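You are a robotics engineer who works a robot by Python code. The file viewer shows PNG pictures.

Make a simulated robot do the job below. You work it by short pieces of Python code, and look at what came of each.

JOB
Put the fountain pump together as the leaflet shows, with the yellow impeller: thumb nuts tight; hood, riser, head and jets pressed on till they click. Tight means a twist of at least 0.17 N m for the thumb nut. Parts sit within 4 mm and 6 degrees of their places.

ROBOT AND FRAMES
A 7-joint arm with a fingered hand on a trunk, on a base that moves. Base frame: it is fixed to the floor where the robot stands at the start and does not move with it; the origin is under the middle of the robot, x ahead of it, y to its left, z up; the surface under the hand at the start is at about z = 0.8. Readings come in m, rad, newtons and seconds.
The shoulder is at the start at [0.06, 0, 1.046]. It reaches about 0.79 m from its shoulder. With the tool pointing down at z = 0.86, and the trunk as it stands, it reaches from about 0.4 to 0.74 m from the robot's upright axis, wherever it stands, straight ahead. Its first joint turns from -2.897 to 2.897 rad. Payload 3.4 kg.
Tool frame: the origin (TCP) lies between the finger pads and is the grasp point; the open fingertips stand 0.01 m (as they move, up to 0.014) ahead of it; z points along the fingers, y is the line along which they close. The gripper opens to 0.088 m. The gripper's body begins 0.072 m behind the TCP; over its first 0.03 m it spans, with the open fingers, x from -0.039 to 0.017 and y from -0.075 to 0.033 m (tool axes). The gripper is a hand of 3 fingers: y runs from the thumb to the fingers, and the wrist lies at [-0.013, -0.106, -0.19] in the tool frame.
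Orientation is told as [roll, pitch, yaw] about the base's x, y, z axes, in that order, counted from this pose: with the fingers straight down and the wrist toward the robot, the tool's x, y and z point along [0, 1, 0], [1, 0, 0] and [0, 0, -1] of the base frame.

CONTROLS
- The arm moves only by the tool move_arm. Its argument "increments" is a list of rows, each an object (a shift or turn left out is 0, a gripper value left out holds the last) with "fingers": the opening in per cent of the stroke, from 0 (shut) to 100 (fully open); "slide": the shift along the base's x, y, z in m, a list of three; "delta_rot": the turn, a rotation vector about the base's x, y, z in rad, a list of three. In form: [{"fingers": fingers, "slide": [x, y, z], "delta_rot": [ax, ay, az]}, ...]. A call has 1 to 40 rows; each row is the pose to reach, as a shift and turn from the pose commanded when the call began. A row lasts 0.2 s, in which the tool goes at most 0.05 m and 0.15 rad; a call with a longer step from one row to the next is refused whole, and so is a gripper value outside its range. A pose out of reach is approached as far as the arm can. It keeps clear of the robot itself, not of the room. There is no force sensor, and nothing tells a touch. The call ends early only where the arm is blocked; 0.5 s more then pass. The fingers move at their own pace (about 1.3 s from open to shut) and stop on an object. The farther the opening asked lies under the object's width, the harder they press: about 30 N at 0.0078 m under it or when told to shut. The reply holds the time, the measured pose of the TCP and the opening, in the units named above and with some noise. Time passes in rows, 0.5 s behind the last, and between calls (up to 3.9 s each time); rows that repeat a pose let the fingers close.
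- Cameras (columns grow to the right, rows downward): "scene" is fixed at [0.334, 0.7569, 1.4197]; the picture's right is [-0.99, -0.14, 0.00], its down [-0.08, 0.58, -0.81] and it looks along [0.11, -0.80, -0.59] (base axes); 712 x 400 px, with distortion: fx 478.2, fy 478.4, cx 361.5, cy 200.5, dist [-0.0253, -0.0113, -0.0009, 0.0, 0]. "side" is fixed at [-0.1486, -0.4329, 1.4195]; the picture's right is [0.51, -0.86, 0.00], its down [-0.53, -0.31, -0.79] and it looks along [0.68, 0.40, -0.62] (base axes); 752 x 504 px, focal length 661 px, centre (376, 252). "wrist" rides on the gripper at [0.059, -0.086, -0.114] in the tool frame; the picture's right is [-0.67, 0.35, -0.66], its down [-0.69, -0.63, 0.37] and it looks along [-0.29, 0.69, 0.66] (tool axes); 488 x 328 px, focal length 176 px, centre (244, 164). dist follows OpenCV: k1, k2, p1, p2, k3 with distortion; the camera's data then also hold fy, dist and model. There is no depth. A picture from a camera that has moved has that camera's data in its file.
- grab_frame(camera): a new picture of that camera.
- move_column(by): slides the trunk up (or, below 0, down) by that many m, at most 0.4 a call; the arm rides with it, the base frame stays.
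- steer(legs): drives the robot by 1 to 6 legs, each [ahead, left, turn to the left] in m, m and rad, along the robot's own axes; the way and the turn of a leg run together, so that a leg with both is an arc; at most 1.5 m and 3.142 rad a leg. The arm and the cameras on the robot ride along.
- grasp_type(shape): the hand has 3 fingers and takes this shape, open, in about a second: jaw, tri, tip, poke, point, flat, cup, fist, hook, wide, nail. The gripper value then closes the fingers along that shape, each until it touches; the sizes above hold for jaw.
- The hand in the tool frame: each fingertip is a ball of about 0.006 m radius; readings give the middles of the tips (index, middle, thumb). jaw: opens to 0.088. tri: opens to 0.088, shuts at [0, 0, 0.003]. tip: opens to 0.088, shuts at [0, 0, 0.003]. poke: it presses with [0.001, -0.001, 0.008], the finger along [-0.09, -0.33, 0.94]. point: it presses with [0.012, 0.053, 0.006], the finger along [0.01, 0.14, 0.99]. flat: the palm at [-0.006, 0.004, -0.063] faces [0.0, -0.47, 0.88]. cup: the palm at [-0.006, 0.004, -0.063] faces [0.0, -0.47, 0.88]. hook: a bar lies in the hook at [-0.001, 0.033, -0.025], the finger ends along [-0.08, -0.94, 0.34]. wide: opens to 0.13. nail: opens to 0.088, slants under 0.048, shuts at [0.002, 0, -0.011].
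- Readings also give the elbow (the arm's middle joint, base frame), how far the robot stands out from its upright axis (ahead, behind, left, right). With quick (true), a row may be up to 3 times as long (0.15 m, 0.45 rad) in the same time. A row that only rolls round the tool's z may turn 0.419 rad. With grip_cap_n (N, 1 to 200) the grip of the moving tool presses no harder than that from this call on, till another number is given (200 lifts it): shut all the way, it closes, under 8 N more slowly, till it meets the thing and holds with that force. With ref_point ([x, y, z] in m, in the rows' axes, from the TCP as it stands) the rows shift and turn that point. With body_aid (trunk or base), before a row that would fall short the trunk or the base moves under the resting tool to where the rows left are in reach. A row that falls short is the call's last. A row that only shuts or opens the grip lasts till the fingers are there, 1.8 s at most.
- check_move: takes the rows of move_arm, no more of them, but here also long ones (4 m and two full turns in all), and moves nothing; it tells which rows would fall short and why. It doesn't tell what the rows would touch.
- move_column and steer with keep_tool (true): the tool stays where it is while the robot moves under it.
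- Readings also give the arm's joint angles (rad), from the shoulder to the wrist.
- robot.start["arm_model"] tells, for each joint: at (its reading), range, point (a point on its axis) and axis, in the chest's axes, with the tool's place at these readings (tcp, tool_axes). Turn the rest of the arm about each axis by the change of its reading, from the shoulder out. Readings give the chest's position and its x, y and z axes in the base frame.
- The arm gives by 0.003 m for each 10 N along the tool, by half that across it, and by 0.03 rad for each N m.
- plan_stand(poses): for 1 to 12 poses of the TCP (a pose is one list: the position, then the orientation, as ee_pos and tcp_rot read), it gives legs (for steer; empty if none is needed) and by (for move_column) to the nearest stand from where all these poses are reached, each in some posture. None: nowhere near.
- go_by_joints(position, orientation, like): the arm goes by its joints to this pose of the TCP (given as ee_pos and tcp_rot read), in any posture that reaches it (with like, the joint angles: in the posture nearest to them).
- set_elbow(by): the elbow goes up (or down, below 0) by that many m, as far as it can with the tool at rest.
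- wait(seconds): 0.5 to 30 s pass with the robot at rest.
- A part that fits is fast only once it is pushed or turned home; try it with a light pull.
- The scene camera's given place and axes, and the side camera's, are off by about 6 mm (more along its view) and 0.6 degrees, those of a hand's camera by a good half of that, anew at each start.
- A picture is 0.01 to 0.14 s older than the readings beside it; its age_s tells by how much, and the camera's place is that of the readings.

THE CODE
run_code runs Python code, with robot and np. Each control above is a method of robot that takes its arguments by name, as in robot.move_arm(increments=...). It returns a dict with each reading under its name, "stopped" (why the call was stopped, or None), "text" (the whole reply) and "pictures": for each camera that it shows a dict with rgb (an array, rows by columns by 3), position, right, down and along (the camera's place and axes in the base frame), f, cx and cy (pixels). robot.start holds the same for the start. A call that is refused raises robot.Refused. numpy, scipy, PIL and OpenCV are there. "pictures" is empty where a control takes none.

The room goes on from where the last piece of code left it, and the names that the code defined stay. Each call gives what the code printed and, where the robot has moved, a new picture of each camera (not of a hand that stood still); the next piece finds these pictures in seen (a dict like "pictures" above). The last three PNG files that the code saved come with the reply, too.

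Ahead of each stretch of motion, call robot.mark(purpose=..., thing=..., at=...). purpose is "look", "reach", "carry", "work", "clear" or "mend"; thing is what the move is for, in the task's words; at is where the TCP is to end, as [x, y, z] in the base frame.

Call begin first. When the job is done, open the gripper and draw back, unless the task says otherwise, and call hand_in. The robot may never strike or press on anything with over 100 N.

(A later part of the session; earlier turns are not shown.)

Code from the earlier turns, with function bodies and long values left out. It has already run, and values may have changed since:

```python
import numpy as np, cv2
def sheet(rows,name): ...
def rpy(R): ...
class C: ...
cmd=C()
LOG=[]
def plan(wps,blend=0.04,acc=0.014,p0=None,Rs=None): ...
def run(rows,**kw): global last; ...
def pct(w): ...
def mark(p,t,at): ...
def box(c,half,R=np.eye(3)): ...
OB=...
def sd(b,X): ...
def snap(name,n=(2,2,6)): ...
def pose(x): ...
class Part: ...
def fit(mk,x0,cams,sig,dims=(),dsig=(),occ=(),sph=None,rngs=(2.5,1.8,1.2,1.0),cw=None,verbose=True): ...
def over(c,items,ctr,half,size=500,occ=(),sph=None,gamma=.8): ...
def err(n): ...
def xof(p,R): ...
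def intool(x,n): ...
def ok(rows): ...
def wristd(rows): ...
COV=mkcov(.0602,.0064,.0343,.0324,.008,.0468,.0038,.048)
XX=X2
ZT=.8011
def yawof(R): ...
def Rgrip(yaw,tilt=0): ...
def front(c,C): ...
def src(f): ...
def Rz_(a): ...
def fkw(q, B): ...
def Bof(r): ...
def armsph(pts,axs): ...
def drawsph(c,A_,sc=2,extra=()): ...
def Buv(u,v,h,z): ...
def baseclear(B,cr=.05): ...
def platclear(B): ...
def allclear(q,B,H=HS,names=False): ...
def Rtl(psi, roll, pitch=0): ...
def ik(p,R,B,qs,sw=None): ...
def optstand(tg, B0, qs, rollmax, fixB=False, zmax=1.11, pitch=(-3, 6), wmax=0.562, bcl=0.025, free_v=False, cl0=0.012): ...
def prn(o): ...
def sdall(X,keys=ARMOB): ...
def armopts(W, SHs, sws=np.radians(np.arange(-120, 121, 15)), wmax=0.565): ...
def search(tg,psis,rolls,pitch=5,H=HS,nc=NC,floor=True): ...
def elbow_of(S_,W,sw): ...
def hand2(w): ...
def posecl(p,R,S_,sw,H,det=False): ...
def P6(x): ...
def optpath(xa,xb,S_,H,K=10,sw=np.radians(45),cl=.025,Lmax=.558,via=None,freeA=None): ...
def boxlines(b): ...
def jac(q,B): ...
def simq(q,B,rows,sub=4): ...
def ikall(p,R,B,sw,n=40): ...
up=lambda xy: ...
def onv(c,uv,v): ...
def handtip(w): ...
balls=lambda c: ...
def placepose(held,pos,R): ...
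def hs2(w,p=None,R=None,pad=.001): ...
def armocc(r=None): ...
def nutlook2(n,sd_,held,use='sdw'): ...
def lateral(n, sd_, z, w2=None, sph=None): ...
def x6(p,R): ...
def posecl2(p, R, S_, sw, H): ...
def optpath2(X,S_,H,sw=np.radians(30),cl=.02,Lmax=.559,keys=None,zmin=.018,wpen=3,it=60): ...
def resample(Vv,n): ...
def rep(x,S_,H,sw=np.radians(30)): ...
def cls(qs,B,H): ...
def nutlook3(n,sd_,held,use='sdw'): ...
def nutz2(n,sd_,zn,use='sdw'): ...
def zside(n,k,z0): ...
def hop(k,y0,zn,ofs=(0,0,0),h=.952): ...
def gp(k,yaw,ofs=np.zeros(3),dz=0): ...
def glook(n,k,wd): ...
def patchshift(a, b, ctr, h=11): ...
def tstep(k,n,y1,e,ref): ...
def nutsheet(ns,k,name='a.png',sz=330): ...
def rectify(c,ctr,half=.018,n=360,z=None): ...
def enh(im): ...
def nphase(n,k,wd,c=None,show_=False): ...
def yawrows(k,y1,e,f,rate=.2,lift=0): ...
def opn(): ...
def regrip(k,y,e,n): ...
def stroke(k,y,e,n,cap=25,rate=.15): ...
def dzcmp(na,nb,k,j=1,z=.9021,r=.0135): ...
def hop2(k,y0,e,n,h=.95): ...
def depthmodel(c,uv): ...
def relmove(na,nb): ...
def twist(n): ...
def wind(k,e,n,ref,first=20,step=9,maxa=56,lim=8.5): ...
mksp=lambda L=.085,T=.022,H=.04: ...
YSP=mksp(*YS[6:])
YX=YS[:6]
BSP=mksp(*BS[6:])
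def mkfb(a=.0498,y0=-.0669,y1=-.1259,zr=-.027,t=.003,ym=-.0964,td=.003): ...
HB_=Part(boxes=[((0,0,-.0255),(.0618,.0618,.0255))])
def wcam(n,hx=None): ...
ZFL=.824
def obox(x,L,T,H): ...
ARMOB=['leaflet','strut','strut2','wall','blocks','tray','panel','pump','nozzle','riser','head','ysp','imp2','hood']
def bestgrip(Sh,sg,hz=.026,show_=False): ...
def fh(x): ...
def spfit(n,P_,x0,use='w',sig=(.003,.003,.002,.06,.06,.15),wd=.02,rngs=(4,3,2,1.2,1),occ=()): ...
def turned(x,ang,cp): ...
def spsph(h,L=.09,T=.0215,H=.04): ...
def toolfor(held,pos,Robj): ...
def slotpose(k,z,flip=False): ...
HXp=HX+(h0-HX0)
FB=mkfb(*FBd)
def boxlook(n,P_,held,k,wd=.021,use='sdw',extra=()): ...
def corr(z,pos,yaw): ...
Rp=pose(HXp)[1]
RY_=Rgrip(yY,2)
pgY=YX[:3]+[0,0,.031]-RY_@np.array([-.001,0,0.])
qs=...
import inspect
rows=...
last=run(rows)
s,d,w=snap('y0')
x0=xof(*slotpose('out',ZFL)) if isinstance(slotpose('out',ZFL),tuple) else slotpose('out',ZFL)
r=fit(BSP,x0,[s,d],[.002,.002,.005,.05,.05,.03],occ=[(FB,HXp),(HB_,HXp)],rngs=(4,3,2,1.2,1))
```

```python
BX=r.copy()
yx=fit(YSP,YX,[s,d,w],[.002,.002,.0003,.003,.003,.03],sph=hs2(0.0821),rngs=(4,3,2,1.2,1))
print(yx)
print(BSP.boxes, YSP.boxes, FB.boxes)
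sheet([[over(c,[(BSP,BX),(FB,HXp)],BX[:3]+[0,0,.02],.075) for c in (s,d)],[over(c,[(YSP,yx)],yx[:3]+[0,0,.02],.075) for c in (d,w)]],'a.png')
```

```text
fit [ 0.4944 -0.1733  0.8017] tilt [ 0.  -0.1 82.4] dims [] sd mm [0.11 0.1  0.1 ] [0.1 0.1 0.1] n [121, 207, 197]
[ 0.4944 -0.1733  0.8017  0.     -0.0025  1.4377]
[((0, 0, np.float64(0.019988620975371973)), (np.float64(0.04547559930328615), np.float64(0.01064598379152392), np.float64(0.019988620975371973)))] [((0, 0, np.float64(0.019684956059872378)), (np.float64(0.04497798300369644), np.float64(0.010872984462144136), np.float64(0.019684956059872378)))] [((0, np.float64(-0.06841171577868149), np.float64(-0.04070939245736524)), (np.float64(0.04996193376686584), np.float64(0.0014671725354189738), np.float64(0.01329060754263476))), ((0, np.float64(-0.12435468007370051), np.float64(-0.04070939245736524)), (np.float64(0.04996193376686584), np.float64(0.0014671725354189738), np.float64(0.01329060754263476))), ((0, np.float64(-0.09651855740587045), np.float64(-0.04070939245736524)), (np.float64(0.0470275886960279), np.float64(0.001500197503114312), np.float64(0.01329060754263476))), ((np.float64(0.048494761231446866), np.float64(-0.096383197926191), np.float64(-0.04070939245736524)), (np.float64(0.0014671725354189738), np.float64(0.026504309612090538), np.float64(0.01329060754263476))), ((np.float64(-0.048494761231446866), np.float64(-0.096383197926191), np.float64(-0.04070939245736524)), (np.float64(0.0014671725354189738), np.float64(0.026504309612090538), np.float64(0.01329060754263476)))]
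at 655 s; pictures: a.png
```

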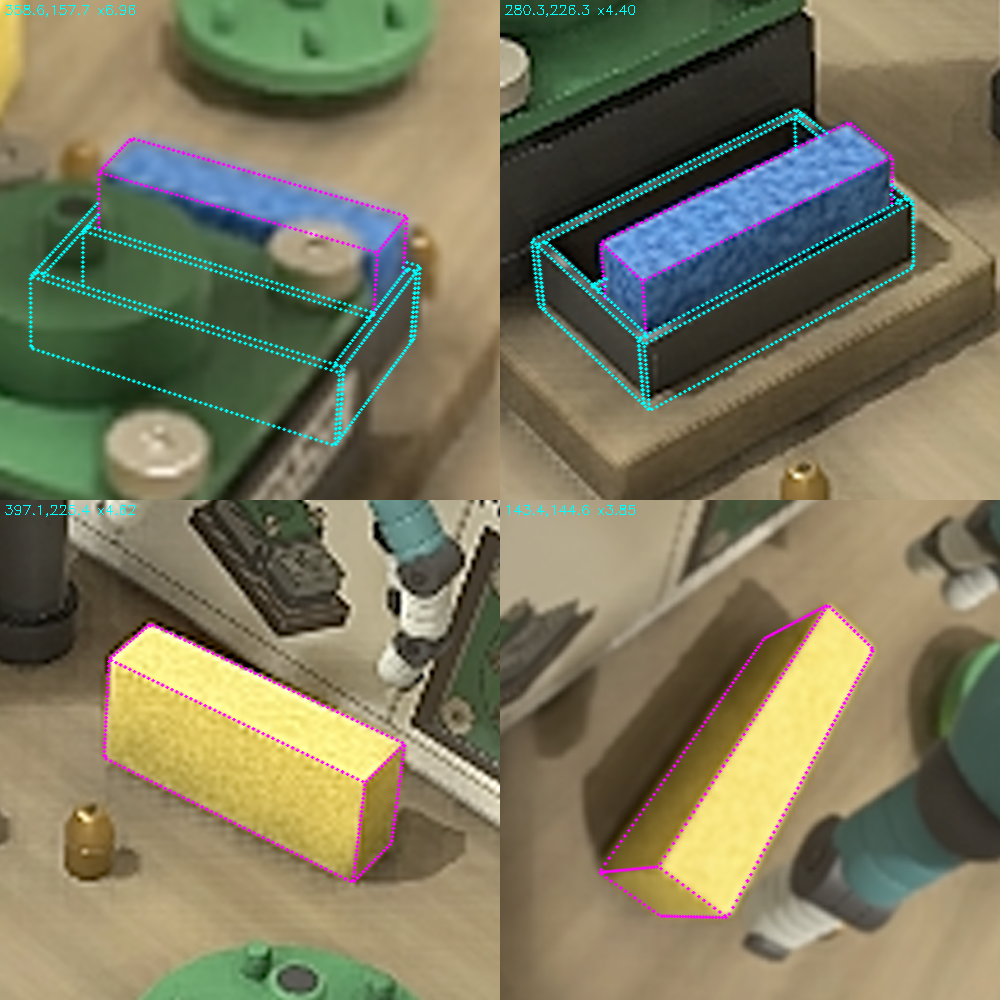

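```python
ZFL=0.826
YX=yx.copy(); YX[2]=ZT; YX[3:5]=0
pgY=YX[:3]+[0,0,.031]
mark('reach','yellow sponge',pgY)
last=robot.grasp_type(shape='wide')
print(last['text'][:600])
for f in (100,90,81,70,69):
    r=robot.check_move(increments=[dict(fingers=f,slide=[0,0,-0.001])]); print(f,r['text'][:600])
```

```text
t: 655.9
ee_pos: [0.4969, -0.1737, 0.8877]
tcp_rot: [0.001, 0.041, -1.701]
gripper_width: 0.128
shape: wide
fingertips: [[0.0051, 0.0715, -0.012], [-0.0101, 0.0703, -0.0101], [-0.0011, -0.0702, -0.0113]]
joint angles: [-0.222, 1.401, -1.339, 1.101, 0.803, 1.077, 1.019]
elbow: [0.269, 0.1324, 1.1143]
trunk travel left (down, up): [-0.549, 0.041]
robot x, y, heading: [-0.0574, 0.1078, -0.002]
stands out: [0.639, 0.263, 0.267, 0.364]
chest position: [-0.0518, 0.109, 1.0755]
chest axes: [[1.0, 0.0, -0.0001], [0.0, 1.0, -0.0003], [0.0001, 0.0003, 1.0]]
100 every row is in reach
fingertips at the last pose, as now bent (base frame): [[0.492, -0.246, 0.895], [0.477, -0.243, 0.893], [0.505, -0.105, 0.9]]
90 every row is in reach
fingertips at the last pose, as now bent (base frame): [[0.492, -0.246, 0.895], [0.477, -0.243, 0.893], [0.505, -0.105, 0.9]]
81 every row is in reach
fingertips at the last pose, as now bent (base frame): [[0.492, -0.246, 0.895], [0.477, -0.243, 0.893], [0.505, -0.105, 0.9]]
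70 every row is in reach
fingertips at the last pose, as now bent (base frame): [[0.492, -0.246, 0.895], [0.477, -0.243, 0.893], [0.505, -0.105, 0.9]]
69 every row is in reach
fingertips at the last pose, as now bent (base frame): [[0.492, -0.246, 0.895], [0.477, -0.243, 0.893], [0.505, -0.105, 0.9]]
at 656 s; pictures: scene, wrist, side
```

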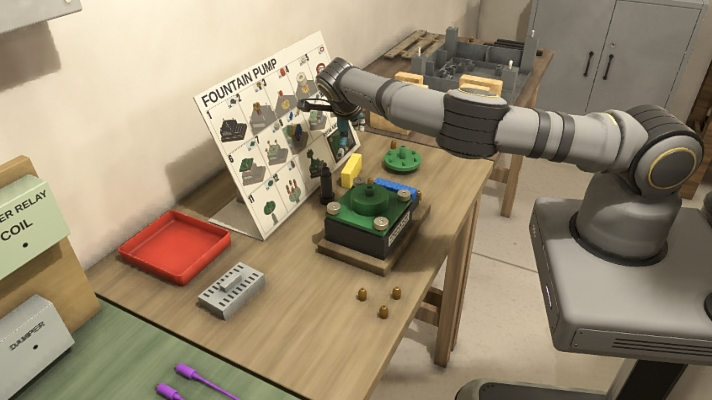

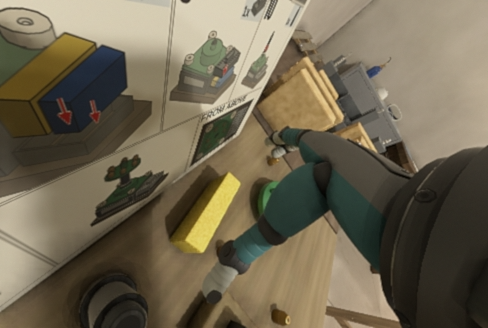

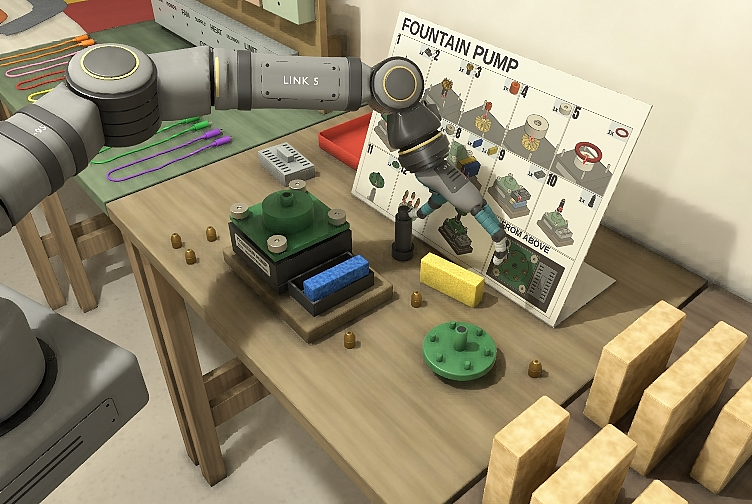

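```python
print(type(LOG), len(LOG)); 
e=LOG[-1]; print(type(e), e.keys() if isinstance(e,dict) else e)
for e in LOG:
    r=e if isinstance(e,dict) else [x for x in e if isinstance(x,dict)][0]
    if r.get('shape')=='wide': print(r['t'],r['gripper_width'],r['fingertips'])
print(pct(0.044), cmd.f)
```

```text
<class 'list'> 189
<class 'tuple'> (array([ 0.4959, -0.1732,  0.8871]), array([[ 0.9906, -0.137 ,  0.0048],
       [-0.1371, -0.99  ,  0.0346],
       [-0.    , -0.0349, -0.9994]]), {'stopped': None, 'text': "t: 655.0\nee_pos: [0.4968, -0.1737, 0.8875]\ntcp_rot: [-0.001, 0.041, -1.703]\ngripper_width: 0.0821\nshape: jaw\nfingertips: [[0.0047, 0.0484, 0.0036], [-0.0091, 0.0503, 0.0028], [-0.0007, -0.0496, 0.0017]]\njoint angles: [-0.222, 1.403, -1.339, 1.101, 0.803, 1.079, 1.021]\nelbow: [0.269, 0.1324, 1.1143]\njoints allow a turn about the tool's z of: [0.349, -2.443]\ntrunk travel left (down, up): [-0.549, 0.041]\nrobot x, y, heading: [-0.0574, 0.1078, -0.002]\nstands out: [0.639, 0.263, 0.267, 0.348]\nchest position: [-0.0517, 0.1089, 1.0755]\nchest axes: [[1.0, 0.0, -0.0002], [0.0, 1.0, -0.0003], [0.0002, 0.0003, 1.0]]", 't': 655.0, 'ee_pos': [0.4968, -0.1737, 0.8875], 'tcp_rot': [-0.001, 0.041, -1.703], 'gripper_width': 0.0821, 'shape': 'jaw', 'fingertips': [[0.0047, 0.0484, 0.0036], [-0.0091, 0.0503, 0.0028], [-0.0007, -0.0496, 0.0017]], 'joint angles': [-0.222, 1.403, -1.339, 1.101, 0.803, 1.079, 1.021], 'elbow': [0.269, 0.1324, 1.1143], "joints allow a turn about the tool's z of": [0.349, -2.443], 'trunk travel left (down, up)': [-0.549, 0.041], 'robot x, y, heading': [-0.0574, 0.1078, -0.002], 'stands out': [0.639, 0.263, 0.267, 0.348], 'chest position': [-0.0517, 0.1089, 1.0755], 'chest axes': [[1.0, 0.0, -0.0002], [0.0, 1.0, -0.0003], [0.0002, 0.0003, 1.0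]], 'pictures': {}})
50.0 100
at 656 s; pictures: none, as the robot has not moved
```

```python
RY_=Rgrip(-97.6,2)
pgY=YX[:3]+[0,0,.031]+0.002*RY_[:,0]*[1,1,0]
e=err('y0')
cmd.f=100
rows=plan([dict(p=pgY-e+[0,0,.03],f=84,b=.01),dict(p=pgY-e,R=RY_,f=82,v=.015)])
print(len(rows),ok(rows))
last=run(rows)
s,d,w=snap('y1'); print(err('y1'))
yx=fit(YSP,YX,[w],[.002,.002,.002,.03,.03,.03],sph=hs2(0.106),rngs=(4,3,2,1.2,1))
print(intool(yx,'y1'))
```

```text
5 True
t 657.5 ee [0.4965, -0.1734, 0.8312] err mm [ 1.3  0.4 -0.2] rot err [0.006 0.    0.002] w 0.1079 stopped None
   q [-0.204, 1.491, -1.274, 1.091, 0.822, 0.991, 1.07] elbow [0.27, 0.1311, 1.089] chest z 1.0755 tips [[0.0057, 0.0582, -0.0029], [-0.0093, 0.0599, -0.0022], [0.0007, -0.059, -0.0038]]
[ 0.0005 -0.0004 -0.    ]
fit [ 0.4951 -0.1742  0.8031] tilt [ 0.2 -1.5 82.1] dims [] sd mm [0.22 0.36 0.42] [0.4 0.2 0.2] n [180]
(array([-0.0006,  0.0012,  0.0282]), array([[ 0.0058, -0.9997, -0.0244],
       [-0.9995, -0.005 , -0.0325],
       [ 0.0324,  0.0246, -0.9992]]))
at 658 s; pictures: scene, wrist, side
```

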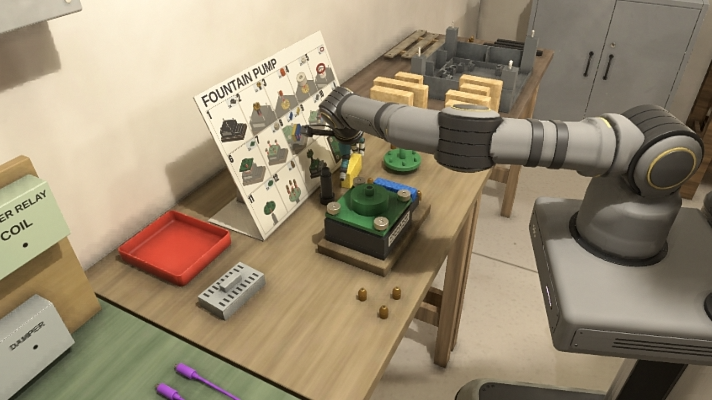

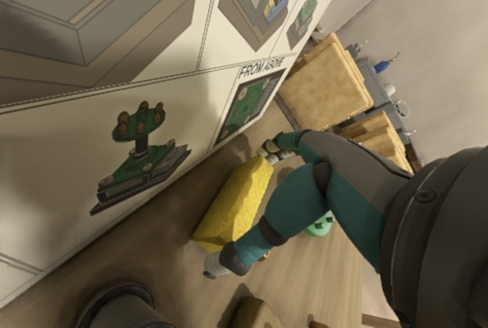

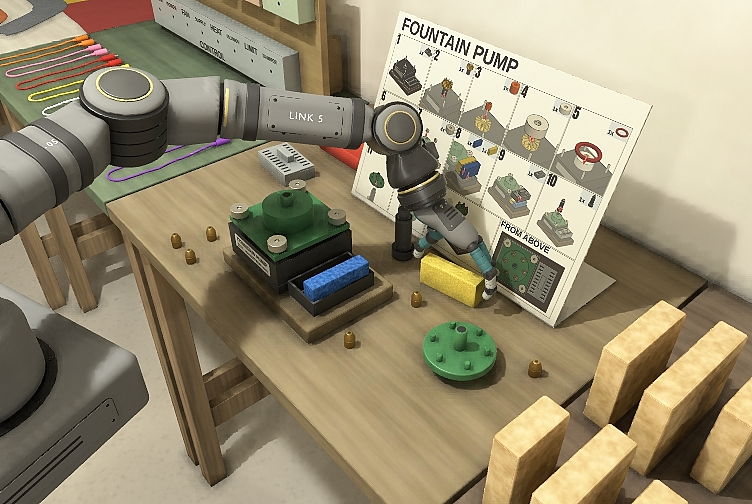

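```python
p=cmd.p+[0,0,.002]+0.0008*RY_[:,0]
last=run([(p,cmd.R,76),(p,cmd.R,0)],grip_cap_n=9)
s,d,w=snap('y2'); print(err('y2'))
yx=fit(YSP,YX,[d,w],[.002,.002,.002,.03,.03,.03],sph=hs2(0.09),rngs=(4,3,2,1.2,1))
print(intool(yx,'y2'))
sheet([[over(c,[(YSP,yx)],yx[:3]+[0,0,.02],.075) for c in (d,w)]],'a.png')
```

```text
t 659.1 ee [0.4959, -0.1747, 0.8353] err mm [-0.1 -0.8  1.9] rot err [ 0.004 -0.002  0.002] w 0.0883 stopped None
   q [-0.201, 1.487, -1.278, 1.082, 0.819, 0.998, 1.072] elbow [0.269, 0.1303, 1.0876] chest z 1.0756 tips [[0.0046, 0.0523, 0.0015], [-0.0093, 0.0481, 0.0033], [0.0, -0.053, -0.0003]]
[-0.0004 -0.0003  0.0019]
fit [ 0.4937 -0.1727  0.8026] tilt [-0.3 -1.5 82.3] dims [] sd mm [0.1  0.15 0.1 ] [0.2 0.2 0.1] n [177, 166]
(array([-0.0021, -0.    ,  0.0327]), array([[ 0.0032, -0.9997, -0.0243],
       [-0.9993, -0.0022, -0.0385],
       [ 0.0384,  0.0244, -0.999 ]]))
at 659 s; pictures: scene, wrist, side, a.png
```

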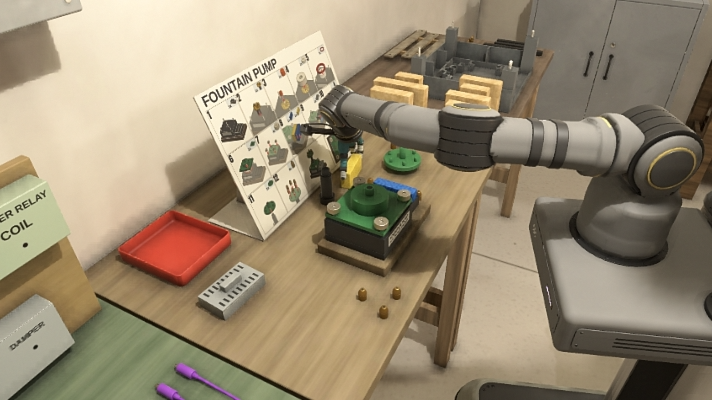

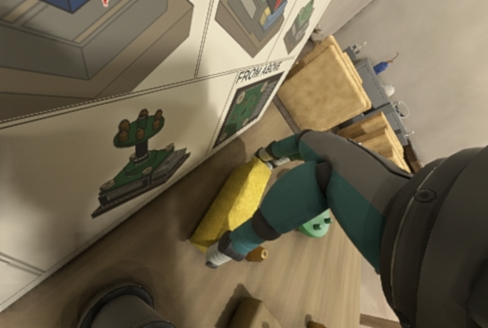

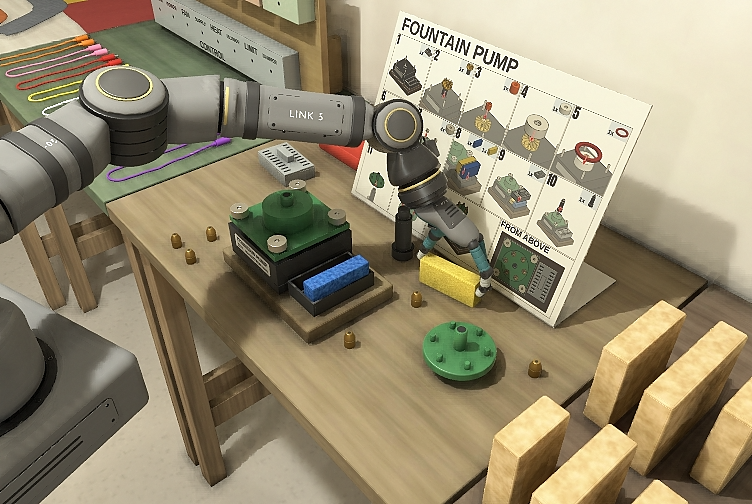

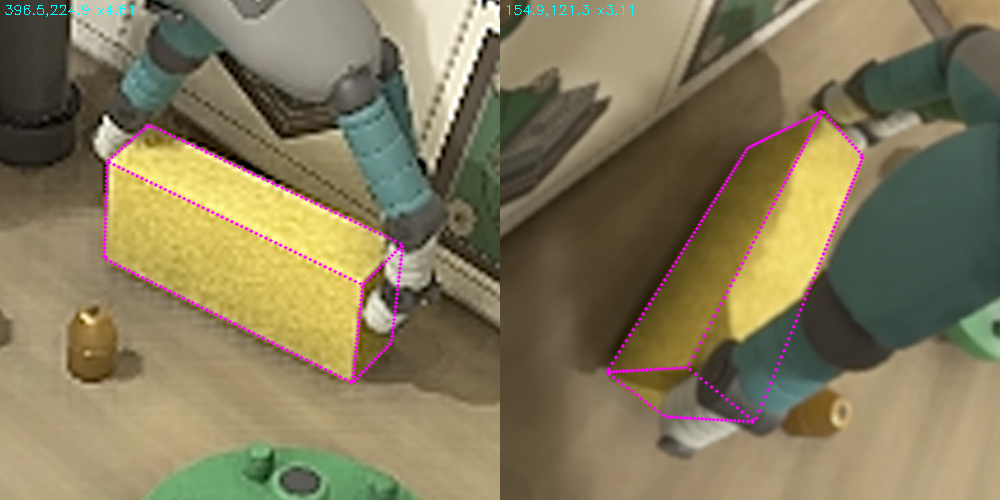

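```python
yy=yx.copy(); yy[2]=ZT; yy[3:5]=0
heldY=intool(yy,'y2'); print(heldY)
ps,Rs_=slotpose('in',ZFL)
for flip in (False,True):
    ps,Rs_=slotpose('in',ZFL,flip); pt,Rt=toolfor(heldY,ps,Rs_); print(flip,pt,yawof(Rt),rpy(Rt))
```

```text
(array([-0.0021,  0.    ,  0.0342]), array([[ 0.0032, -1.    ,  0.0019],
       [-0.9993, -0.0032, -0.0372],
       [ 0.0372, -0.0017, -0.9993]]))
False [ 0.3929 -0.033   0.8602] 160.1757225583872 [0.0019 0.0372 2.7956]
True [ 0.3967 -0.03    0.8602] -19.82427744161281 [ 0.0019  0.0372 -0.346 ]
at 659 s; pictures: none, as the robot has not moved
```

```python
print(OB.keys()); print(ARMOB if isinstance(ARMOB,(list,tuple,set)) else ARMOB.keys())
for k,v in OB.items(): print(k, np.round(v[0],3), np.round(v[1],3))
```

```text
dict_keys(['leaflet', 'strut', 'wall', 'tray', 'pump', 'riser', 'blocks', 'panel', 'head', 'ysp', 'bplate', 'nozzle', 'strut2', 'imp2', 'hood'])
['leaflet', 'strut', 'strut2', 'wall', 'blocks', 'tray', 'panel', 'pump', 'nozzle', 'riser', 'head', 'ysp', 'imp2', 'hood']
leaflet [ 0.617 -0.141  0.943] [0.003 0.21  0.152]
strut [ 0.652 -0.15   0.906] [0.02  0.126 0.11 ]
wall [ 0.944 -0.061  1.   ] [0.088 1.25  1.   ]
tray [0.8   0.124 0.813] [0.084 0.073 0.013]
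pump [0.423 0.046 0.84 ] [0.062 0.062 0.048]
riser [ 0.532 -0.076  0.843] [0.014 0.014 0.043]
blocks [ 0.312 -0.537  0.858] [0.155 0.144 0.057]
panel [0.989 0.524 0.975] [0.065 0.283 0.175]
head [ 0.381 -0.238  0.828] [0.045 0.045 0.028]
ysp [ 0.495 -0.173  0.821] [0.045 0.011 0.02 ]
bplate [ 0.632 -0.146  0.797] [0.075 0.21  0.007]
nozzle [0.423 0.046 0.905] [0.034 0.034 0.024]
strut2 [ 0.635 -0.144  0.865] [0.028 0.126 0.065]
imp2 [ 0.74  -0.199  0.829] [0.024 0.024 0.026]
hood [0.636 0.222 0.822] [0.056 0.036 0.022]
at 659 s; pictures: none, as the robot has not moved
```

```python
def lbox(x0,x1,y0,y1,z0,z1):
    p,R=pose(HXp); c=p+R@np.array([(x0+x1)/2,(y0+y1)/2,0]); c[2]=(z0+z1)/2
    return box(c,np.array([(x1-x0)/2,(y1-y0)/2,(z1-z0)/2]),R)
print(OB['pump'])
OB.pop('ysp'); ARMOB.remove('ysp')
OB['blue']=obox(BX,.091,.0215,.04)
OB['fbox']=lbox(-.05,.05,-.1258,-.0669,.82,.8476)
print(COV.revs, COV.boxes)
print([ (k,np.round(XX[k][:3],4)) for k in XX])
```

```text
(array([0.423 , 0.0459, 0.84  ]), array([0.062, 0.062, 0.048]), array([[ 0.9393,  0.3432,  0.    ],
       [-0.3432,  0.9393,  0.    ],
       [-0.    , -0.    ,  1.    ]]))
[(0, 0, [(0, 0.0064), (0.0343, 0.0064), (0.0343, 0.0324), (0.008, 0.0324), (0.008, 0.0468), (0, 0.0468)], [1, 2, 4], [1, 3])] [((0, 0, 0.0032), (0.0602, 0.0602, 0.0032))]
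[('stud_FL_top', array([0.3967, 0.11  , 0.901 ])), ('stud_FR_top', array([0.3628, 0.0204, 0.9016])), ('stud_BL_top', array([0.4867, 0.0763, 0.9004])), ('stud_BR_top', array([ 0.4527, -0.0132,  0.9   ])), ('shaft_top', array([0.4245, 0.048 , 0.9069])), ('well', array([0.4243, 0.0487, 0.8754])), ('hous_FL', array([0.3884, 0.1279, 0.874 ])), ('cover_h1', array([0.491 , 0.2515, 0.8076])), ('cover_h2', array([0.4002, 0.2842, 0.8079])), ('cover_h3', array([0.4331, 0.3747, 0.8077])), ('cover_top', array([0.4623, 0.313 , 0.8482])), ('imp_top', array([0.6391, 0.1152, 0.8514])), ('bush', array([ 0.3776, -0.1436,  0.8123])), ('cap', array([ 0.2789, -0.2604,  0.8228])), ('nut1', array([ 0.2878, -0.1101,  0.8149])), ('nut2', array([ 0.2689, -0.1544,  0.8151])), ('jetA', array([0.4148, 0.1958, 0.8226])), ('jetB', array([0.3573, 0.1839, 0.8225])), ('jetC', array([0.3747, 0.2293, 0.8226])), ('jetD', array([ 0.3352, -0.1076,  0.8228])), ('jetE', array([ 0.446 , -0.1452,  0.8227])), ('jetF', array([ 0.4098, -0.3266,  0.8223])), ('head_top', array([ 0.3812, -0.2383,  0.8563])), ('leaf_BL', array([0.6281, 0.0765, 0.8047])), ('leaf_BR', array([ 0.4956, -0.3235,  0.8046])), ('rimFR', array([ 0.3336, -0.0521,  0.8478])), ('rimBR', array([ 0.4269, -0.0868,  0.8475])), ('rimFL', array([0.354 , 0.0035, 0.8478])), ('rimBL', array([ 0.4476, -0.0318,  0.8478]))]
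at 659 s; pictures: none, as the robot has not moved
```

```python
for i,(a,b) in enumerate([(1,1),(1,-1),(-1,1),(-1,-1)]):
    OB['nut%d'%i]=lbox(a*.048-.013,a*.048+.013,b*.048-.013,b*.048+.013,.888,.9025)
def dense(rows,sub=4,p0=None,R0=None):
    from scipy.spatial.transform import Rotation as Ro
    P=[(cmd.p if p0 is None else p0,cmd.R if R0 is None else R0)]+[(r[0],r[1]) for r in rows]; out=[]
    for (pa,Ra),(pb,Rb) in zip(P[:-1],P[1:]):
        rv=Ro.from_matrix(Rb@Ra.T).as_rotvec()
        for k in range(1,sub+1): out.append((pa+(pb-pa)*k/sub,Ro.from_rotvec(rv*k/sub).as_matrix()@Ra))
    return out
def ptsclear(rows,sphs,skip=(),p0=None,R0=None,start=0):
    res={}
    for j,(p,R) in enumerate(dense(rows,4,p0,R0)):
        if j<start*4: continue
        X=p+sphs[:,:3]@R.T
        for k,b in OB.items():
            if k in skip: continue
            dd=(sd(b,X)-sphs[:,3]); i=dd.argmin()
            if k not in res or dd[i]<res[k][0]: res[k]=(round(float(dd[i]),4),j//4,int(i))
        dd=X[:,2]-sphs[:,3]-ZT; i=dd.argmin()
        if 'table' not in res or dd[i]<res['table'][0]: res['table']=(round(float(dd[i]),4),j//4,int(i))
    return dict(sorted([(k,v) for k,v in res.items() if v[0]<0.04],key=lambda t:t[1][0]))
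def boxsph(held,L,T,H,n=(7,3,3)):
    g=np.array([[x,y,z] for x in np.linspace(-L/2,L/2,n[0]) for y in np.linspace(-T/2,T/2,n[1]) for z in np.linspace(0,H,n[2])])
    X=held[0]+g@held[1].T; return np.c_[X,np.zeros(len(X))]
ps,Rs_=slotpose('in',ZFL,True); ptY,RtY=toolfor(heldY,ps,Rs_)
hov=ptY+[0,0,.034]
rows=plan([dict(p=cmd.p+[-.003,0,.045],b=.025,v=.03),dict(p=[.445,-.125,.925],R=Rgrip(-58,2),b=.04),dict(p=ptY+Rp@[0,-.012,0]+[0,0,.06],R=RtY,b=.012),dict(p=hov,R=RtY,v=.012)])
print(len(rows),ok(rows),wristd(rows))
print(ptsclear(rows,boxsph(heldY,.09,.022,.04),start=1))
print(ptsclear(rows,hand2(.09)))
qs=simq(np.array(last['joint angles']),Bof(last),rows); 
print(type(qs), np.round(np.array(qs[0] if isinstance(qs,tuple) else qs)[::8],2))
```

```text
Traceback (most recent call last):
  File "code180", line 27, in <module>
    rows=plan([dict(p=cmd.p+[-.003,0,.045],b=.025,v=.03),dict(p=[.445,-.125,.925],R=Rgrip(-58,2),b=.04),dict(p=ptY+Rp@[0,-.012,0]+[0,0,.06],R=RtY,b=.012),dict(p=hov,R=RtY,v=.012)])
  File "code10", line 27, in plan
    d=dense(wps,cmd.p if p0 is None else p0,cmd.R if Rs is None else Rs,blend); N=len(d)
  File "code180", line 5, in dense
    P=[(cmd.p if p0 is None else p0,cmd.R if R0 is None else R0)]+[(r[0],r[1]) for r in rows]; out=[]
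                                                                    ~^^^
KeyError: 0
at 659 s; pictures: none, as the robot has not moved
```

```python
dense_rows=dense
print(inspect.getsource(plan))
import linecache
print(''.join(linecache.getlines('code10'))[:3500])
```

```text
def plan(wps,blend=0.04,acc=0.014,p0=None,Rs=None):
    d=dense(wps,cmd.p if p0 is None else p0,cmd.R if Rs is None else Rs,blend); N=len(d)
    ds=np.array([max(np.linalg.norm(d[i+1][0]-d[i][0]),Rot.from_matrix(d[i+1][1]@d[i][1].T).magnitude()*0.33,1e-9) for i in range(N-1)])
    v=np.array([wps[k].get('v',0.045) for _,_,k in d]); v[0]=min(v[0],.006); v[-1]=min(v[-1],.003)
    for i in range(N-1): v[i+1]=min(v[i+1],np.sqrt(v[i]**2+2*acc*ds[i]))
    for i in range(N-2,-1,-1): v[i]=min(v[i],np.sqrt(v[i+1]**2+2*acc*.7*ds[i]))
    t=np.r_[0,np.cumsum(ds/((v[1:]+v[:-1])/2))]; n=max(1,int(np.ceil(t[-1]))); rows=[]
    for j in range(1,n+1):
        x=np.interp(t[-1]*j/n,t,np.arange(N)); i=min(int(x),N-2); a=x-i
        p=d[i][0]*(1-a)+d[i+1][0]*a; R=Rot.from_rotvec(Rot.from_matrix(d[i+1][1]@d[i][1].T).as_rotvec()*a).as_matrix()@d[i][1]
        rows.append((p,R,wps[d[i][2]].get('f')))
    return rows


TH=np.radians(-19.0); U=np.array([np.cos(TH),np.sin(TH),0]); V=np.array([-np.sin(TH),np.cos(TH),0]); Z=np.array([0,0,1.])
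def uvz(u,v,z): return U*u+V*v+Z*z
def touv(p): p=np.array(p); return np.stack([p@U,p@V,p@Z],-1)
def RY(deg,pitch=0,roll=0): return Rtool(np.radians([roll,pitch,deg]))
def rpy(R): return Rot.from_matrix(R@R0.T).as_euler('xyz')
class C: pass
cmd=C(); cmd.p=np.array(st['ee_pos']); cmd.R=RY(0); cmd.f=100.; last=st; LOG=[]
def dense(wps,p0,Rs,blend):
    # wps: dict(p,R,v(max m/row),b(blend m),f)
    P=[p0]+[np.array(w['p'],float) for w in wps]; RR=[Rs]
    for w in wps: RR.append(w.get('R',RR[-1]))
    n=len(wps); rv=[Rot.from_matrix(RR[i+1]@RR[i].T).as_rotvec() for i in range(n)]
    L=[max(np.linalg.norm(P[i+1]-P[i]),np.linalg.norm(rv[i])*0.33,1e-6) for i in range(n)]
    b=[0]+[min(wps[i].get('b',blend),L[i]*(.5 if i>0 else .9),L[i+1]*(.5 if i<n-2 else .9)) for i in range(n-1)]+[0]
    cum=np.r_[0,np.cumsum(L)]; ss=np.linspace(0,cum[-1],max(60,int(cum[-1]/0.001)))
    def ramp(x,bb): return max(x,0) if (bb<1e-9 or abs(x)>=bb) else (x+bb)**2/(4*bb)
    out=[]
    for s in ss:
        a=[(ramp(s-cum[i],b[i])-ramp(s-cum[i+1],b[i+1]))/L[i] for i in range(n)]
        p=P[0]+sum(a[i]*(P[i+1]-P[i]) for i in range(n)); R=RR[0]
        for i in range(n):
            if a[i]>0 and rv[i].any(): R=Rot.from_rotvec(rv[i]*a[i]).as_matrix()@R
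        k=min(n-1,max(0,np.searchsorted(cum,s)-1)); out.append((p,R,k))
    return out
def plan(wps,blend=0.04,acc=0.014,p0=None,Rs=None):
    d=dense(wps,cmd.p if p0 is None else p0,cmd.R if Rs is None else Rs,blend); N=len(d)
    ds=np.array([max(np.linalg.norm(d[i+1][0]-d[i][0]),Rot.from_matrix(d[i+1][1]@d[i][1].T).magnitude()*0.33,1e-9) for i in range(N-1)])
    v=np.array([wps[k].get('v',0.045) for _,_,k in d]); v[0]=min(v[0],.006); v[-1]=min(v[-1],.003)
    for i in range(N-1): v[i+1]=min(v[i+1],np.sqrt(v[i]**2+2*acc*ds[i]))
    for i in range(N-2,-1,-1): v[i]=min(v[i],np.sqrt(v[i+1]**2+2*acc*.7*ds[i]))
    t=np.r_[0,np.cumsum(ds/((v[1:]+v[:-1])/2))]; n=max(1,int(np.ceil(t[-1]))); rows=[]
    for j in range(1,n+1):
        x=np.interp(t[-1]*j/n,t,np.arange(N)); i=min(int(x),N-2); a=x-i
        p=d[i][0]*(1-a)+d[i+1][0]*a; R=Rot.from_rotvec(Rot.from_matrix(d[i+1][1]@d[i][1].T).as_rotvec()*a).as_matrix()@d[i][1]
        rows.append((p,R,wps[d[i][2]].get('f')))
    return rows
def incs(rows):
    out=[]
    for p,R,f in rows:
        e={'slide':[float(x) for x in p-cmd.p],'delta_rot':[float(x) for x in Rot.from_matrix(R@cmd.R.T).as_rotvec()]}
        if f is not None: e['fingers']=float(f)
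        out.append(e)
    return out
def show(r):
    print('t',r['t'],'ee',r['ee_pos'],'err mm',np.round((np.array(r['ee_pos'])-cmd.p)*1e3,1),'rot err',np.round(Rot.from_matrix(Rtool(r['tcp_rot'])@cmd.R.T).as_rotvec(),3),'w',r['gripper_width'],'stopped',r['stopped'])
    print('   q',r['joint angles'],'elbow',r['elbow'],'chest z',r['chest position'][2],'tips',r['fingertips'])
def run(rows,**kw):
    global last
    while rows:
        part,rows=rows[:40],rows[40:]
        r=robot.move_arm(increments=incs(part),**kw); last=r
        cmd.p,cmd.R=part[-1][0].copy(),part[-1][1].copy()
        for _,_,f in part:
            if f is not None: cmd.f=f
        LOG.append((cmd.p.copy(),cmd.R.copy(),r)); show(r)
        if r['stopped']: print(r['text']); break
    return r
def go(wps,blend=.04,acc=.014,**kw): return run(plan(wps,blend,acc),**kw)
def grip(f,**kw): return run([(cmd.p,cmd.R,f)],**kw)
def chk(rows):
at 659 s; pictures: none, as the robot has not moved
```

```python
exec(''.join(linecache.getlines('code10')).split('def dense')[1].split('def plan')[0].join(['def dense','']))
def ptsclear(rows,sphs,skip=(),p0=None,R0=None,start=0,lim=.04):
    res={}
    for j,(p,R) in enumerate(dense_rows(rows,4,p0,R0)):
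        if j<start*4: continue
        X=p+sphs[:,:3]@R.T
        for k,b in OB.items():
            if k in skip: continue
            dd=(sd(b,X)-sphs[:,3]); i=dd.argmin()
            if k not in res or dd[i]<res[k][0]: res[k]=(round(float(dd[i]),4),j//4,int(i))
        dd=X[:,2]-sphs[:,3]-ZT; i=dd.argmin()
        if 'table' not in res or dd[i]<res['table'][0]: res['table']=(round(float(dd[i]),4),j//4,int(i))
    return dict(sorted([(k,v) for k,v in res.items() if v[0]<lim],key=lambda t:t[1][0]))
rows=plan([dict(p=cmd.p+[-.003,0,.045],b=.025,v=.03),dict(p=[.445,-.125,.925],R=Rgrip(-58,2),b=.04),dict(p=ptY+Rp@[0,-.012,0]+[0,0,.06],R=RtY,b=.012),dict(p=hov,R=RtY,v=.012)])
print(len(rows),ok(rows),wristd(rows))
print(ptsclear(rows,boxsph(heldY,.09,.022,.04),start=1))
print(ptsclear(rows,hand2(.09)))
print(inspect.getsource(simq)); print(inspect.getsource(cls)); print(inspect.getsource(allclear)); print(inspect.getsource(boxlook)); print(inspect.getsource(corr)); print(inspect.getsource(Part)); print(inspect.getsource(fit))
```

```text
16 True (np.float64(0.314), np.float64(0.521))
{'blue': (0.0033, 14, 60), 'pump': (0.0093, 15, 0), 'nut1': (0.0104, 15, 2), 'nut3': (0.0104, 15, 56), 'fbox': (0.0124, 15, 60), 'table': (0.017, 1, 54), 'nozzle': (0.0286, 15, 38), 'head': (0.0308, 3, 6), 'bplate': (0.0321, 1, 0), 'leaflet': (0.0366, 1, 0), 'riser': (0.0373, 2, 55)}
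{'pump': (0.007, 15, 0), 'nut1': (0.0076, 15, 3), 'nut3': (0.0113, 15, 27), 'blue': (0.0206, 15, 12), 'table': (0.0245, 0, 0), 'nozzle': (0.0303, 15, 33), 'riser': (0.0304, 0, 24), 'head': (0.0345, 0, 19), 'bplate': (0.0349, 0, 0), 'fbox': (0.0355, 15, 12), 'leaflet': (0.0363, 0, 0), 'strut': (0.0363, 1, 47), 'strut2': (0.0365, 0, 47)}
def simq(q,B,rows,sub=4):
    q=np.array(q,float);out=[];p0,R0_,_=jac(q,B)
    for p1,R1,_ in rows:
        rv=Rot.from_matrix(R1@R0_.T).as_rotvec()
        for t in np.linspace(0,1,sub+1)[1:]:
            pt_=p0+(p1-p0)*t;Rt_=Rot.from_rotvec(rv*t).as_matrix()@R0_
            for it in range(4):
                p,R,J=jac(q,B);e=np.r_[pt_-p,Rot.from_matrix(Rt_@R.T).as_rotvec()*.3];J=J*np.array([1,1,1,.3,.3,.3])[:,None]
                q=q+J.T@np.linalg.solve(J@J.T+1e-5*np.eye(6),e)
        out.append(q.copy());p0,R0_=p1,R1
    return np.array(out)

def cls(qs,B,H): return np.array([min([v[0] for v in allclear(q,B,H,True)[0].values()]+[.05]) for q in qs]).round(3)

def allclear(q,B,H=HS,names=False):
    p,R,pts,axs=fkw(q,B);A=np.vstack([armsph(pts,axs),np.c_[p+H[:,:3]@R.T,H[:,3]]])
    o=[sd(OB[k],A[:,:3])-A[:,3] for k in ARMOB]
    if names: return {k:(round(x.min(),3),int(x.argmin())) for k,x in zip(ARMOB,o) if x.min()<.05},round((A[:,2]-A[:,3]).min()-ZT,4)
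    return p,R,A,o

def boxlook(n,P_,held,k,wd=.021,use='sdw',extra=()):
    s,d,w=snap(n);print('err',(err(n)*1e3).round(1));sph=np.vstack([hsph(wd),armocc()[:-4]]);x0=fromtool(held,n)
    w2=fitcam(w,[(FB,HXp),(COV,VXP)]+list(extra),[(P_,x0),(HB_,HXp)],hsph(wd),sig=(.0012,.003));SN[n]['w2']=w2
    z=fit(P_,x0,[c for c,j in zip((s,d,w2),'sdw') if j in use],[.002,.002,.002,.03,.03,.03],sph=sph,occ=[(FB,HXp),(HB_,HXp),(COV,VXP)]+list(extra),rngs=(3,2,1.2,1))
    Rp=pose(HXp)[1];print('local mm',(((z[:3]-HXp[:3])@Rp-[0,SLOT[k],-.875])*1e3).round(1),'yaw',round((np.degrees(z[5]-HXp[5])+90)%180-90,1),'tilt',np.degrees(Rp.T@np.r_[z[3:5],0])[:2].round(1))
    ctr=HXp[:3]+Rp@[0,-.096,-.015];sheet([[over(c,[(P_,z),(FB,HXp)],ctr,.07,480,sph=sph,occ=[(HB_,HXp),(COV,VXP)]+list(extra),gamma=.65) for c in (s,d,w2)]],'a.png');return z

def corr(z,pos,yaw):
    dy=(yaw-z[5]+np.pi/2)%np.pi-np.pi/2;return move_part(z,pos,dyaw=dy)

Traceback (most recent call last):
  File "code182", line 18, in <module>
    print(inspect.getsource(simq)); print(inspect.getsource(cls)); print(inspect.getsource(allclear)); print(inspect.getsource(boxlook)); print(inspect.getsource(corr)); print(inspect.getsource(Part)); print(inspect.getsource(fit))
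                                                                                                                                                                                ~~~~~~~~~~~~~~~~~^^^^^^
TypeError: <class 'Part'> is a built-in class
at 659 s; pictures: scene, wrist, side
```

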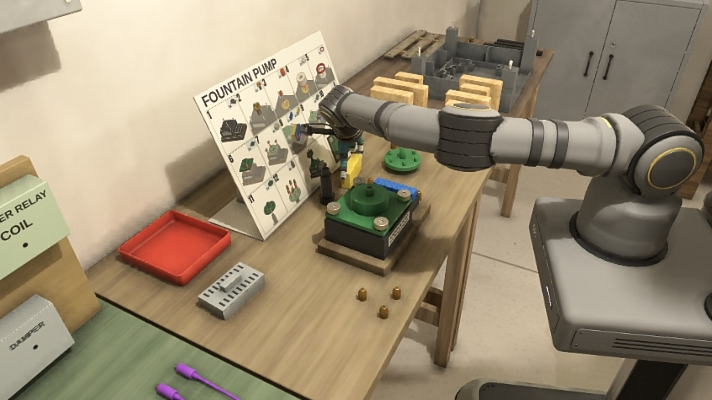

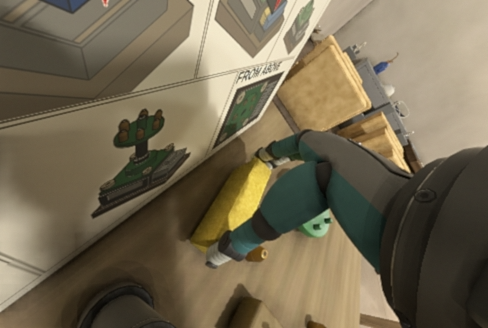

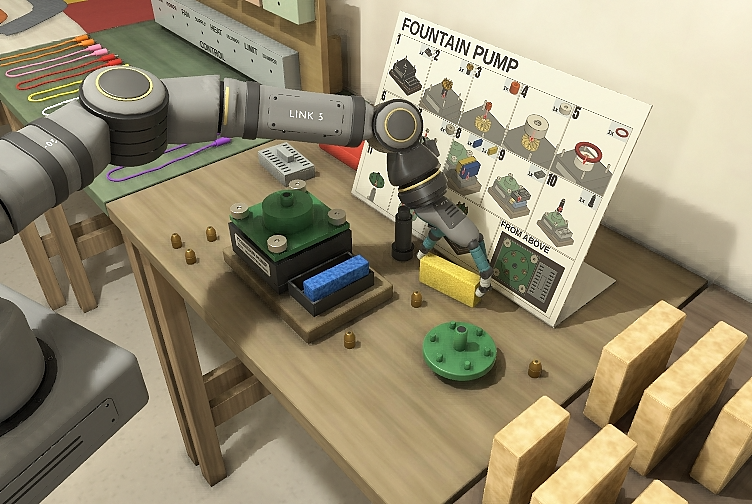

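```python
hov=ptY+[0,0,.040]
rows=plan([dict(p=cmd.p+[-.003,0,.045],b=.025,v=.03),dict(p=[.445,-.125,.93],R=Rgrip(-58,2),b=.04),dict(p=ptY+Rp@[0,-.006,0]+[0,0,.068],R=RtY,b=.014),dict(p=hov,R=RtY,v=.012)])
print(len(rows),ok(rows),wristd(rows))
print(ptsclear(rows,boxsph(heldY,.09,.022,.04),start=1))
r2=rows+[(ptY,RtY,None)]
print(ptsclear(r2,hand2(.09)))
qs=simq(last['joint angles'],Bof(last),r2); print(qs[::3].round(2)); print(cls(qs,Bof(last),hand2(.09)))
```

```text
16 True (np.float64(0.314), np.float64(0.521))
{'blue': (0.0063, 15, 60), 'pump': (0.0093, 15, 0), 'nut1': (0.0106, 15, 1), 'nut3': (0.0106, 15, 55), 'table': (0.0169, 1, 54), 'fbox': (0.0184, 15, 60), 'nozzle': (0.0286, 15, 37), 'head': (0.0309, 3, 6), 'bplate': (0.032, 1, 0), 'leaflet': (0.0365, 1, 0), 'riser': (0.0374, 2, 55)}
{'fbox': (0.0016, 16, 12), 'pump': (0.0037, 16, 7), 'nut1': (0.0044, 16, 8), 'blue': (0.007, 16, 12), 'nut3': (0.011, 16, 27), 'table': (0.0245, 0, 0), 'nozzle': (0.0248, 16, 34), 'riser': (0.0304, 0, 24), 'head': (0.0345, 0, 19), 'bplate': (0.0349, 0, 0), 'strut': (0.0362, 1, 47), 'leaflet': (0.0363, 0, 0), 'strut2': (0.0365, 0, 47)}
[[-0.22  1.46 -1.29  1.11  0.81  1.01  1.06]
 [-0.39  1.24 -1.28  1.45  0.82  0.82  0.67]
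 [-0.5   0.88 -1.19  1.79  0.85  0.53  0.1 ]
 [-0.49  0.47 -0.99  2.07  0.84  0.28 -0.43]
 [-0.3   0.24 -0.75  2.21  0.89  0.21 -0.83]
 [-0.03  0.27 -0.44  2.24  1.25  0.13 -1.22]]
[0.031 0.031 0.034 0.043 0.05  0.05  0.05  0.05  0.05  0.05  0.046 0.043 0.036 0.025 0.015 0.009 0.004]
at 659 s; pictures: scene, wrist, side
```

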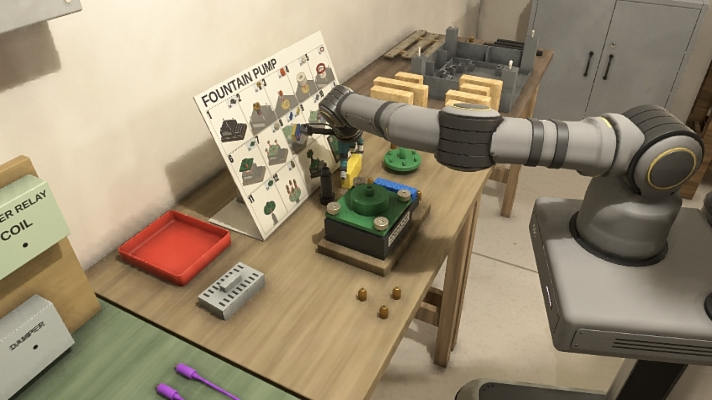

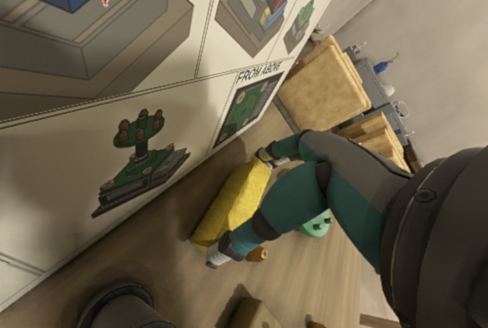

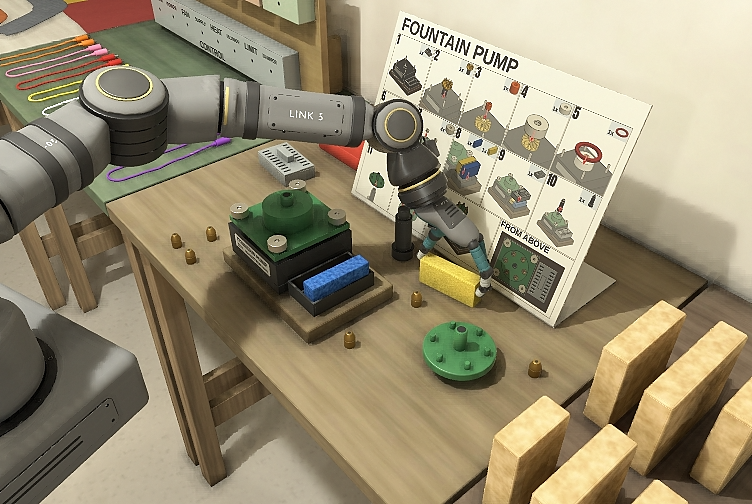

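```python
print(qs[-1].round(2), ok(rows+plan([dict(p=ptY,v=.01)],p0=hov,Rs=RtY)))
mark('carry','yellow sponge',ptY)
last=run(rows)
z=boxlook('y3',YSP,heldY,'in',wd=.088,extra=[(BSP,BX)])
```

```text
[-0.    0.41 -0.41  2.24  2.12  0.17 -2.05] True
t 662.8 ee [0.3982, -0.0311, 0.9003] err mm [ 1.5 -1.1  0.1] rot err [ 0.002  0.002 -0.001] w 0.0852 stopped None
   q [-0.126, 0.302, -0.548, 2.227, 1.323, 0.166, -1.271] elbow [0.1163, 0.1035, 1.319] chest z 1.0751 tips [[0.0055, 0.0496, 0.0026], [-0.0087, 0.0486, 0.0041], [-0.0001, -0.0509, 0.0003]]
err [ 0.3 -1.2 -0.1]
cam [-0.2 -0.7  0.6  1.4  3.  -0.8] n 693 med px 0.27
fit [ 0.3947 -0.0344  0.8623] tilt [ -2.4   0.1 158.5] dims [] sd mm [0.14 0.13 0.11] [0.2 0.2 0.1] n [74, 193, 185]
local mm [  0.8  -2.7 862.3] yaw -1.5 tilt [-2.3 -0.7]
at 663 s; pictures: scene, wrist, side, a.png
```

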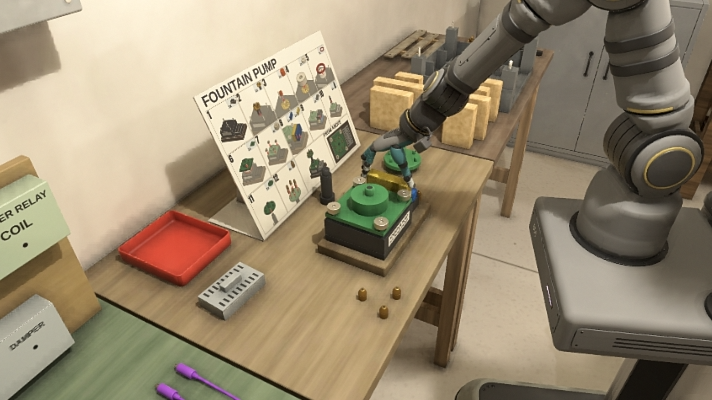

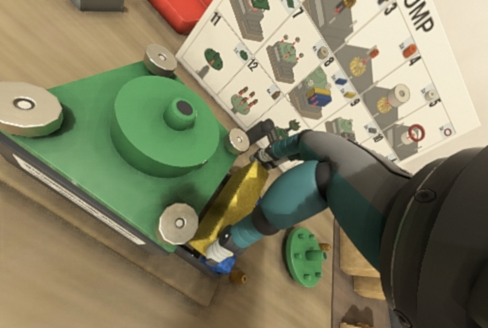

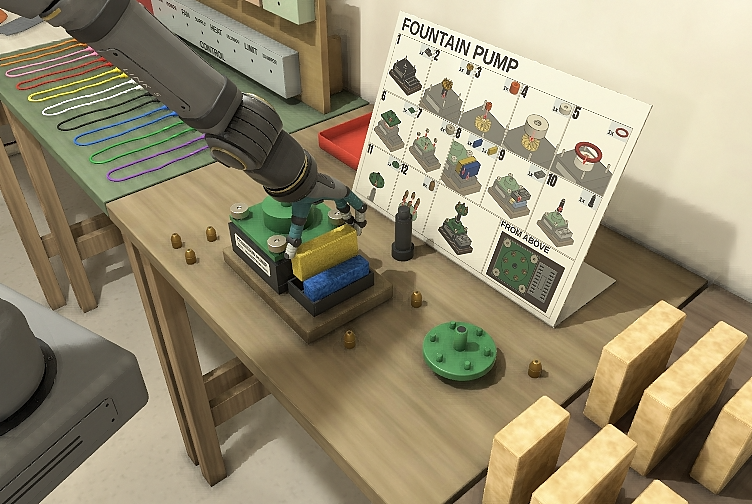

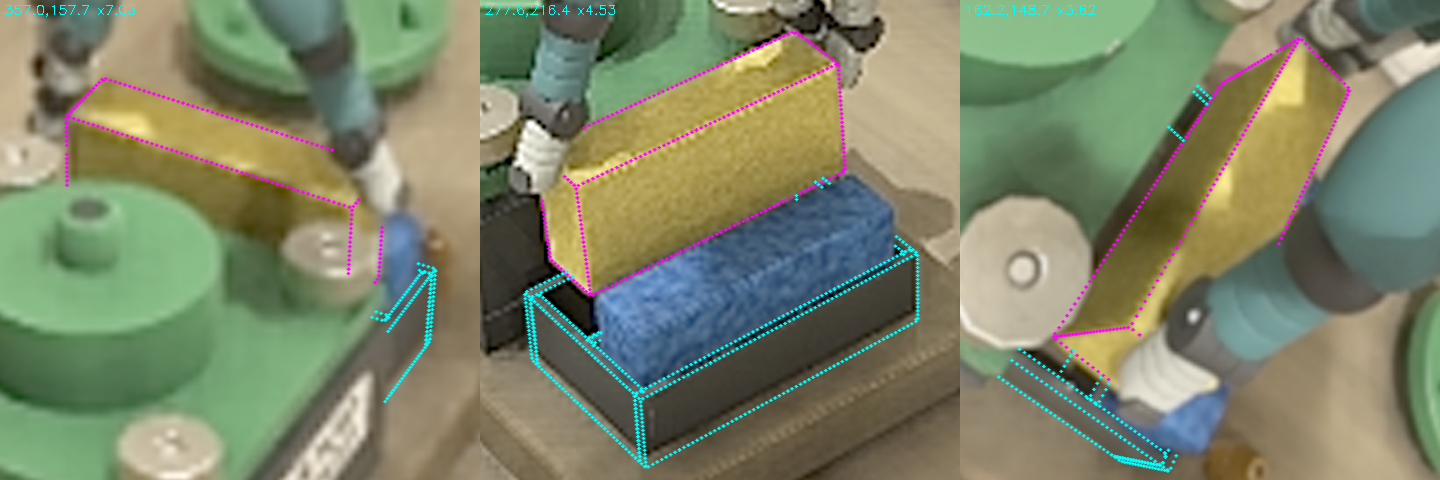

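```python
e0=np.array(last['ee_pos'])-cmd.p
ps,_=slotpose('in',0.8515)
p1,R1=corr(z,ps,HXp[5])
print(p1-cmd.p, rpy(R1))
rows=plan([dict(p=cmd.p+(p1-cmd.p)*[1,1,.3],R=R1,b=.003,v=.006),dict(p=p1,v=.006)])
last=run(rows)
e1=np.array(last['ee_pos'])-cmd.p
de=(e1-e0); print('de',de*1e3, last['gripper_width'])
z2=boxlook('y4',YSP,intool(z,'y3'),'in',wd=.086,extra=[(BSP,BX)])
```

```text
[ 0.      0.0013 -0.0106] [ 0.0426  0.0494 -0.3181]
t 664.1 ee [0.3973, -0.0305, 0.8898] err mm [ 0.6 -1.8  0.2] rot err [-0.004 -0.001  0.   ] w 0.087 stopped None
   q [-0.037, 0.335, -0.482, 2.218, 1.489, 0.216, -1.461] elbow [0.122, 0.1007, 1.3145] chest z 1.0751 tips [[0.0055, 0.0496, 0.0026], [-0.009, 0.0468, 0.0039], [0.0001, -0.0524, 0.0009]]
de [-0.9004 -0.7045  0.1148] 0.087
err [-0.3 -1.3 -0.2]
cam [ 0.1 -1.3  0.9  1.9  3.  -1.8] n 705 med px 0.23
fit [ 0.3947 -0.0314  0.8514] tilt [  0.8  -0.2 160.5] dims [] sd mm [0.15 0.15 0.12] [0.2 0.2 0.1] n [57, 147, 182]
local mm [ -0.1   0.1 851.4] yaw 0.5 tilt [0.8 0.1]
at 664 s; pictures: scene, wrist, side, a.png
```

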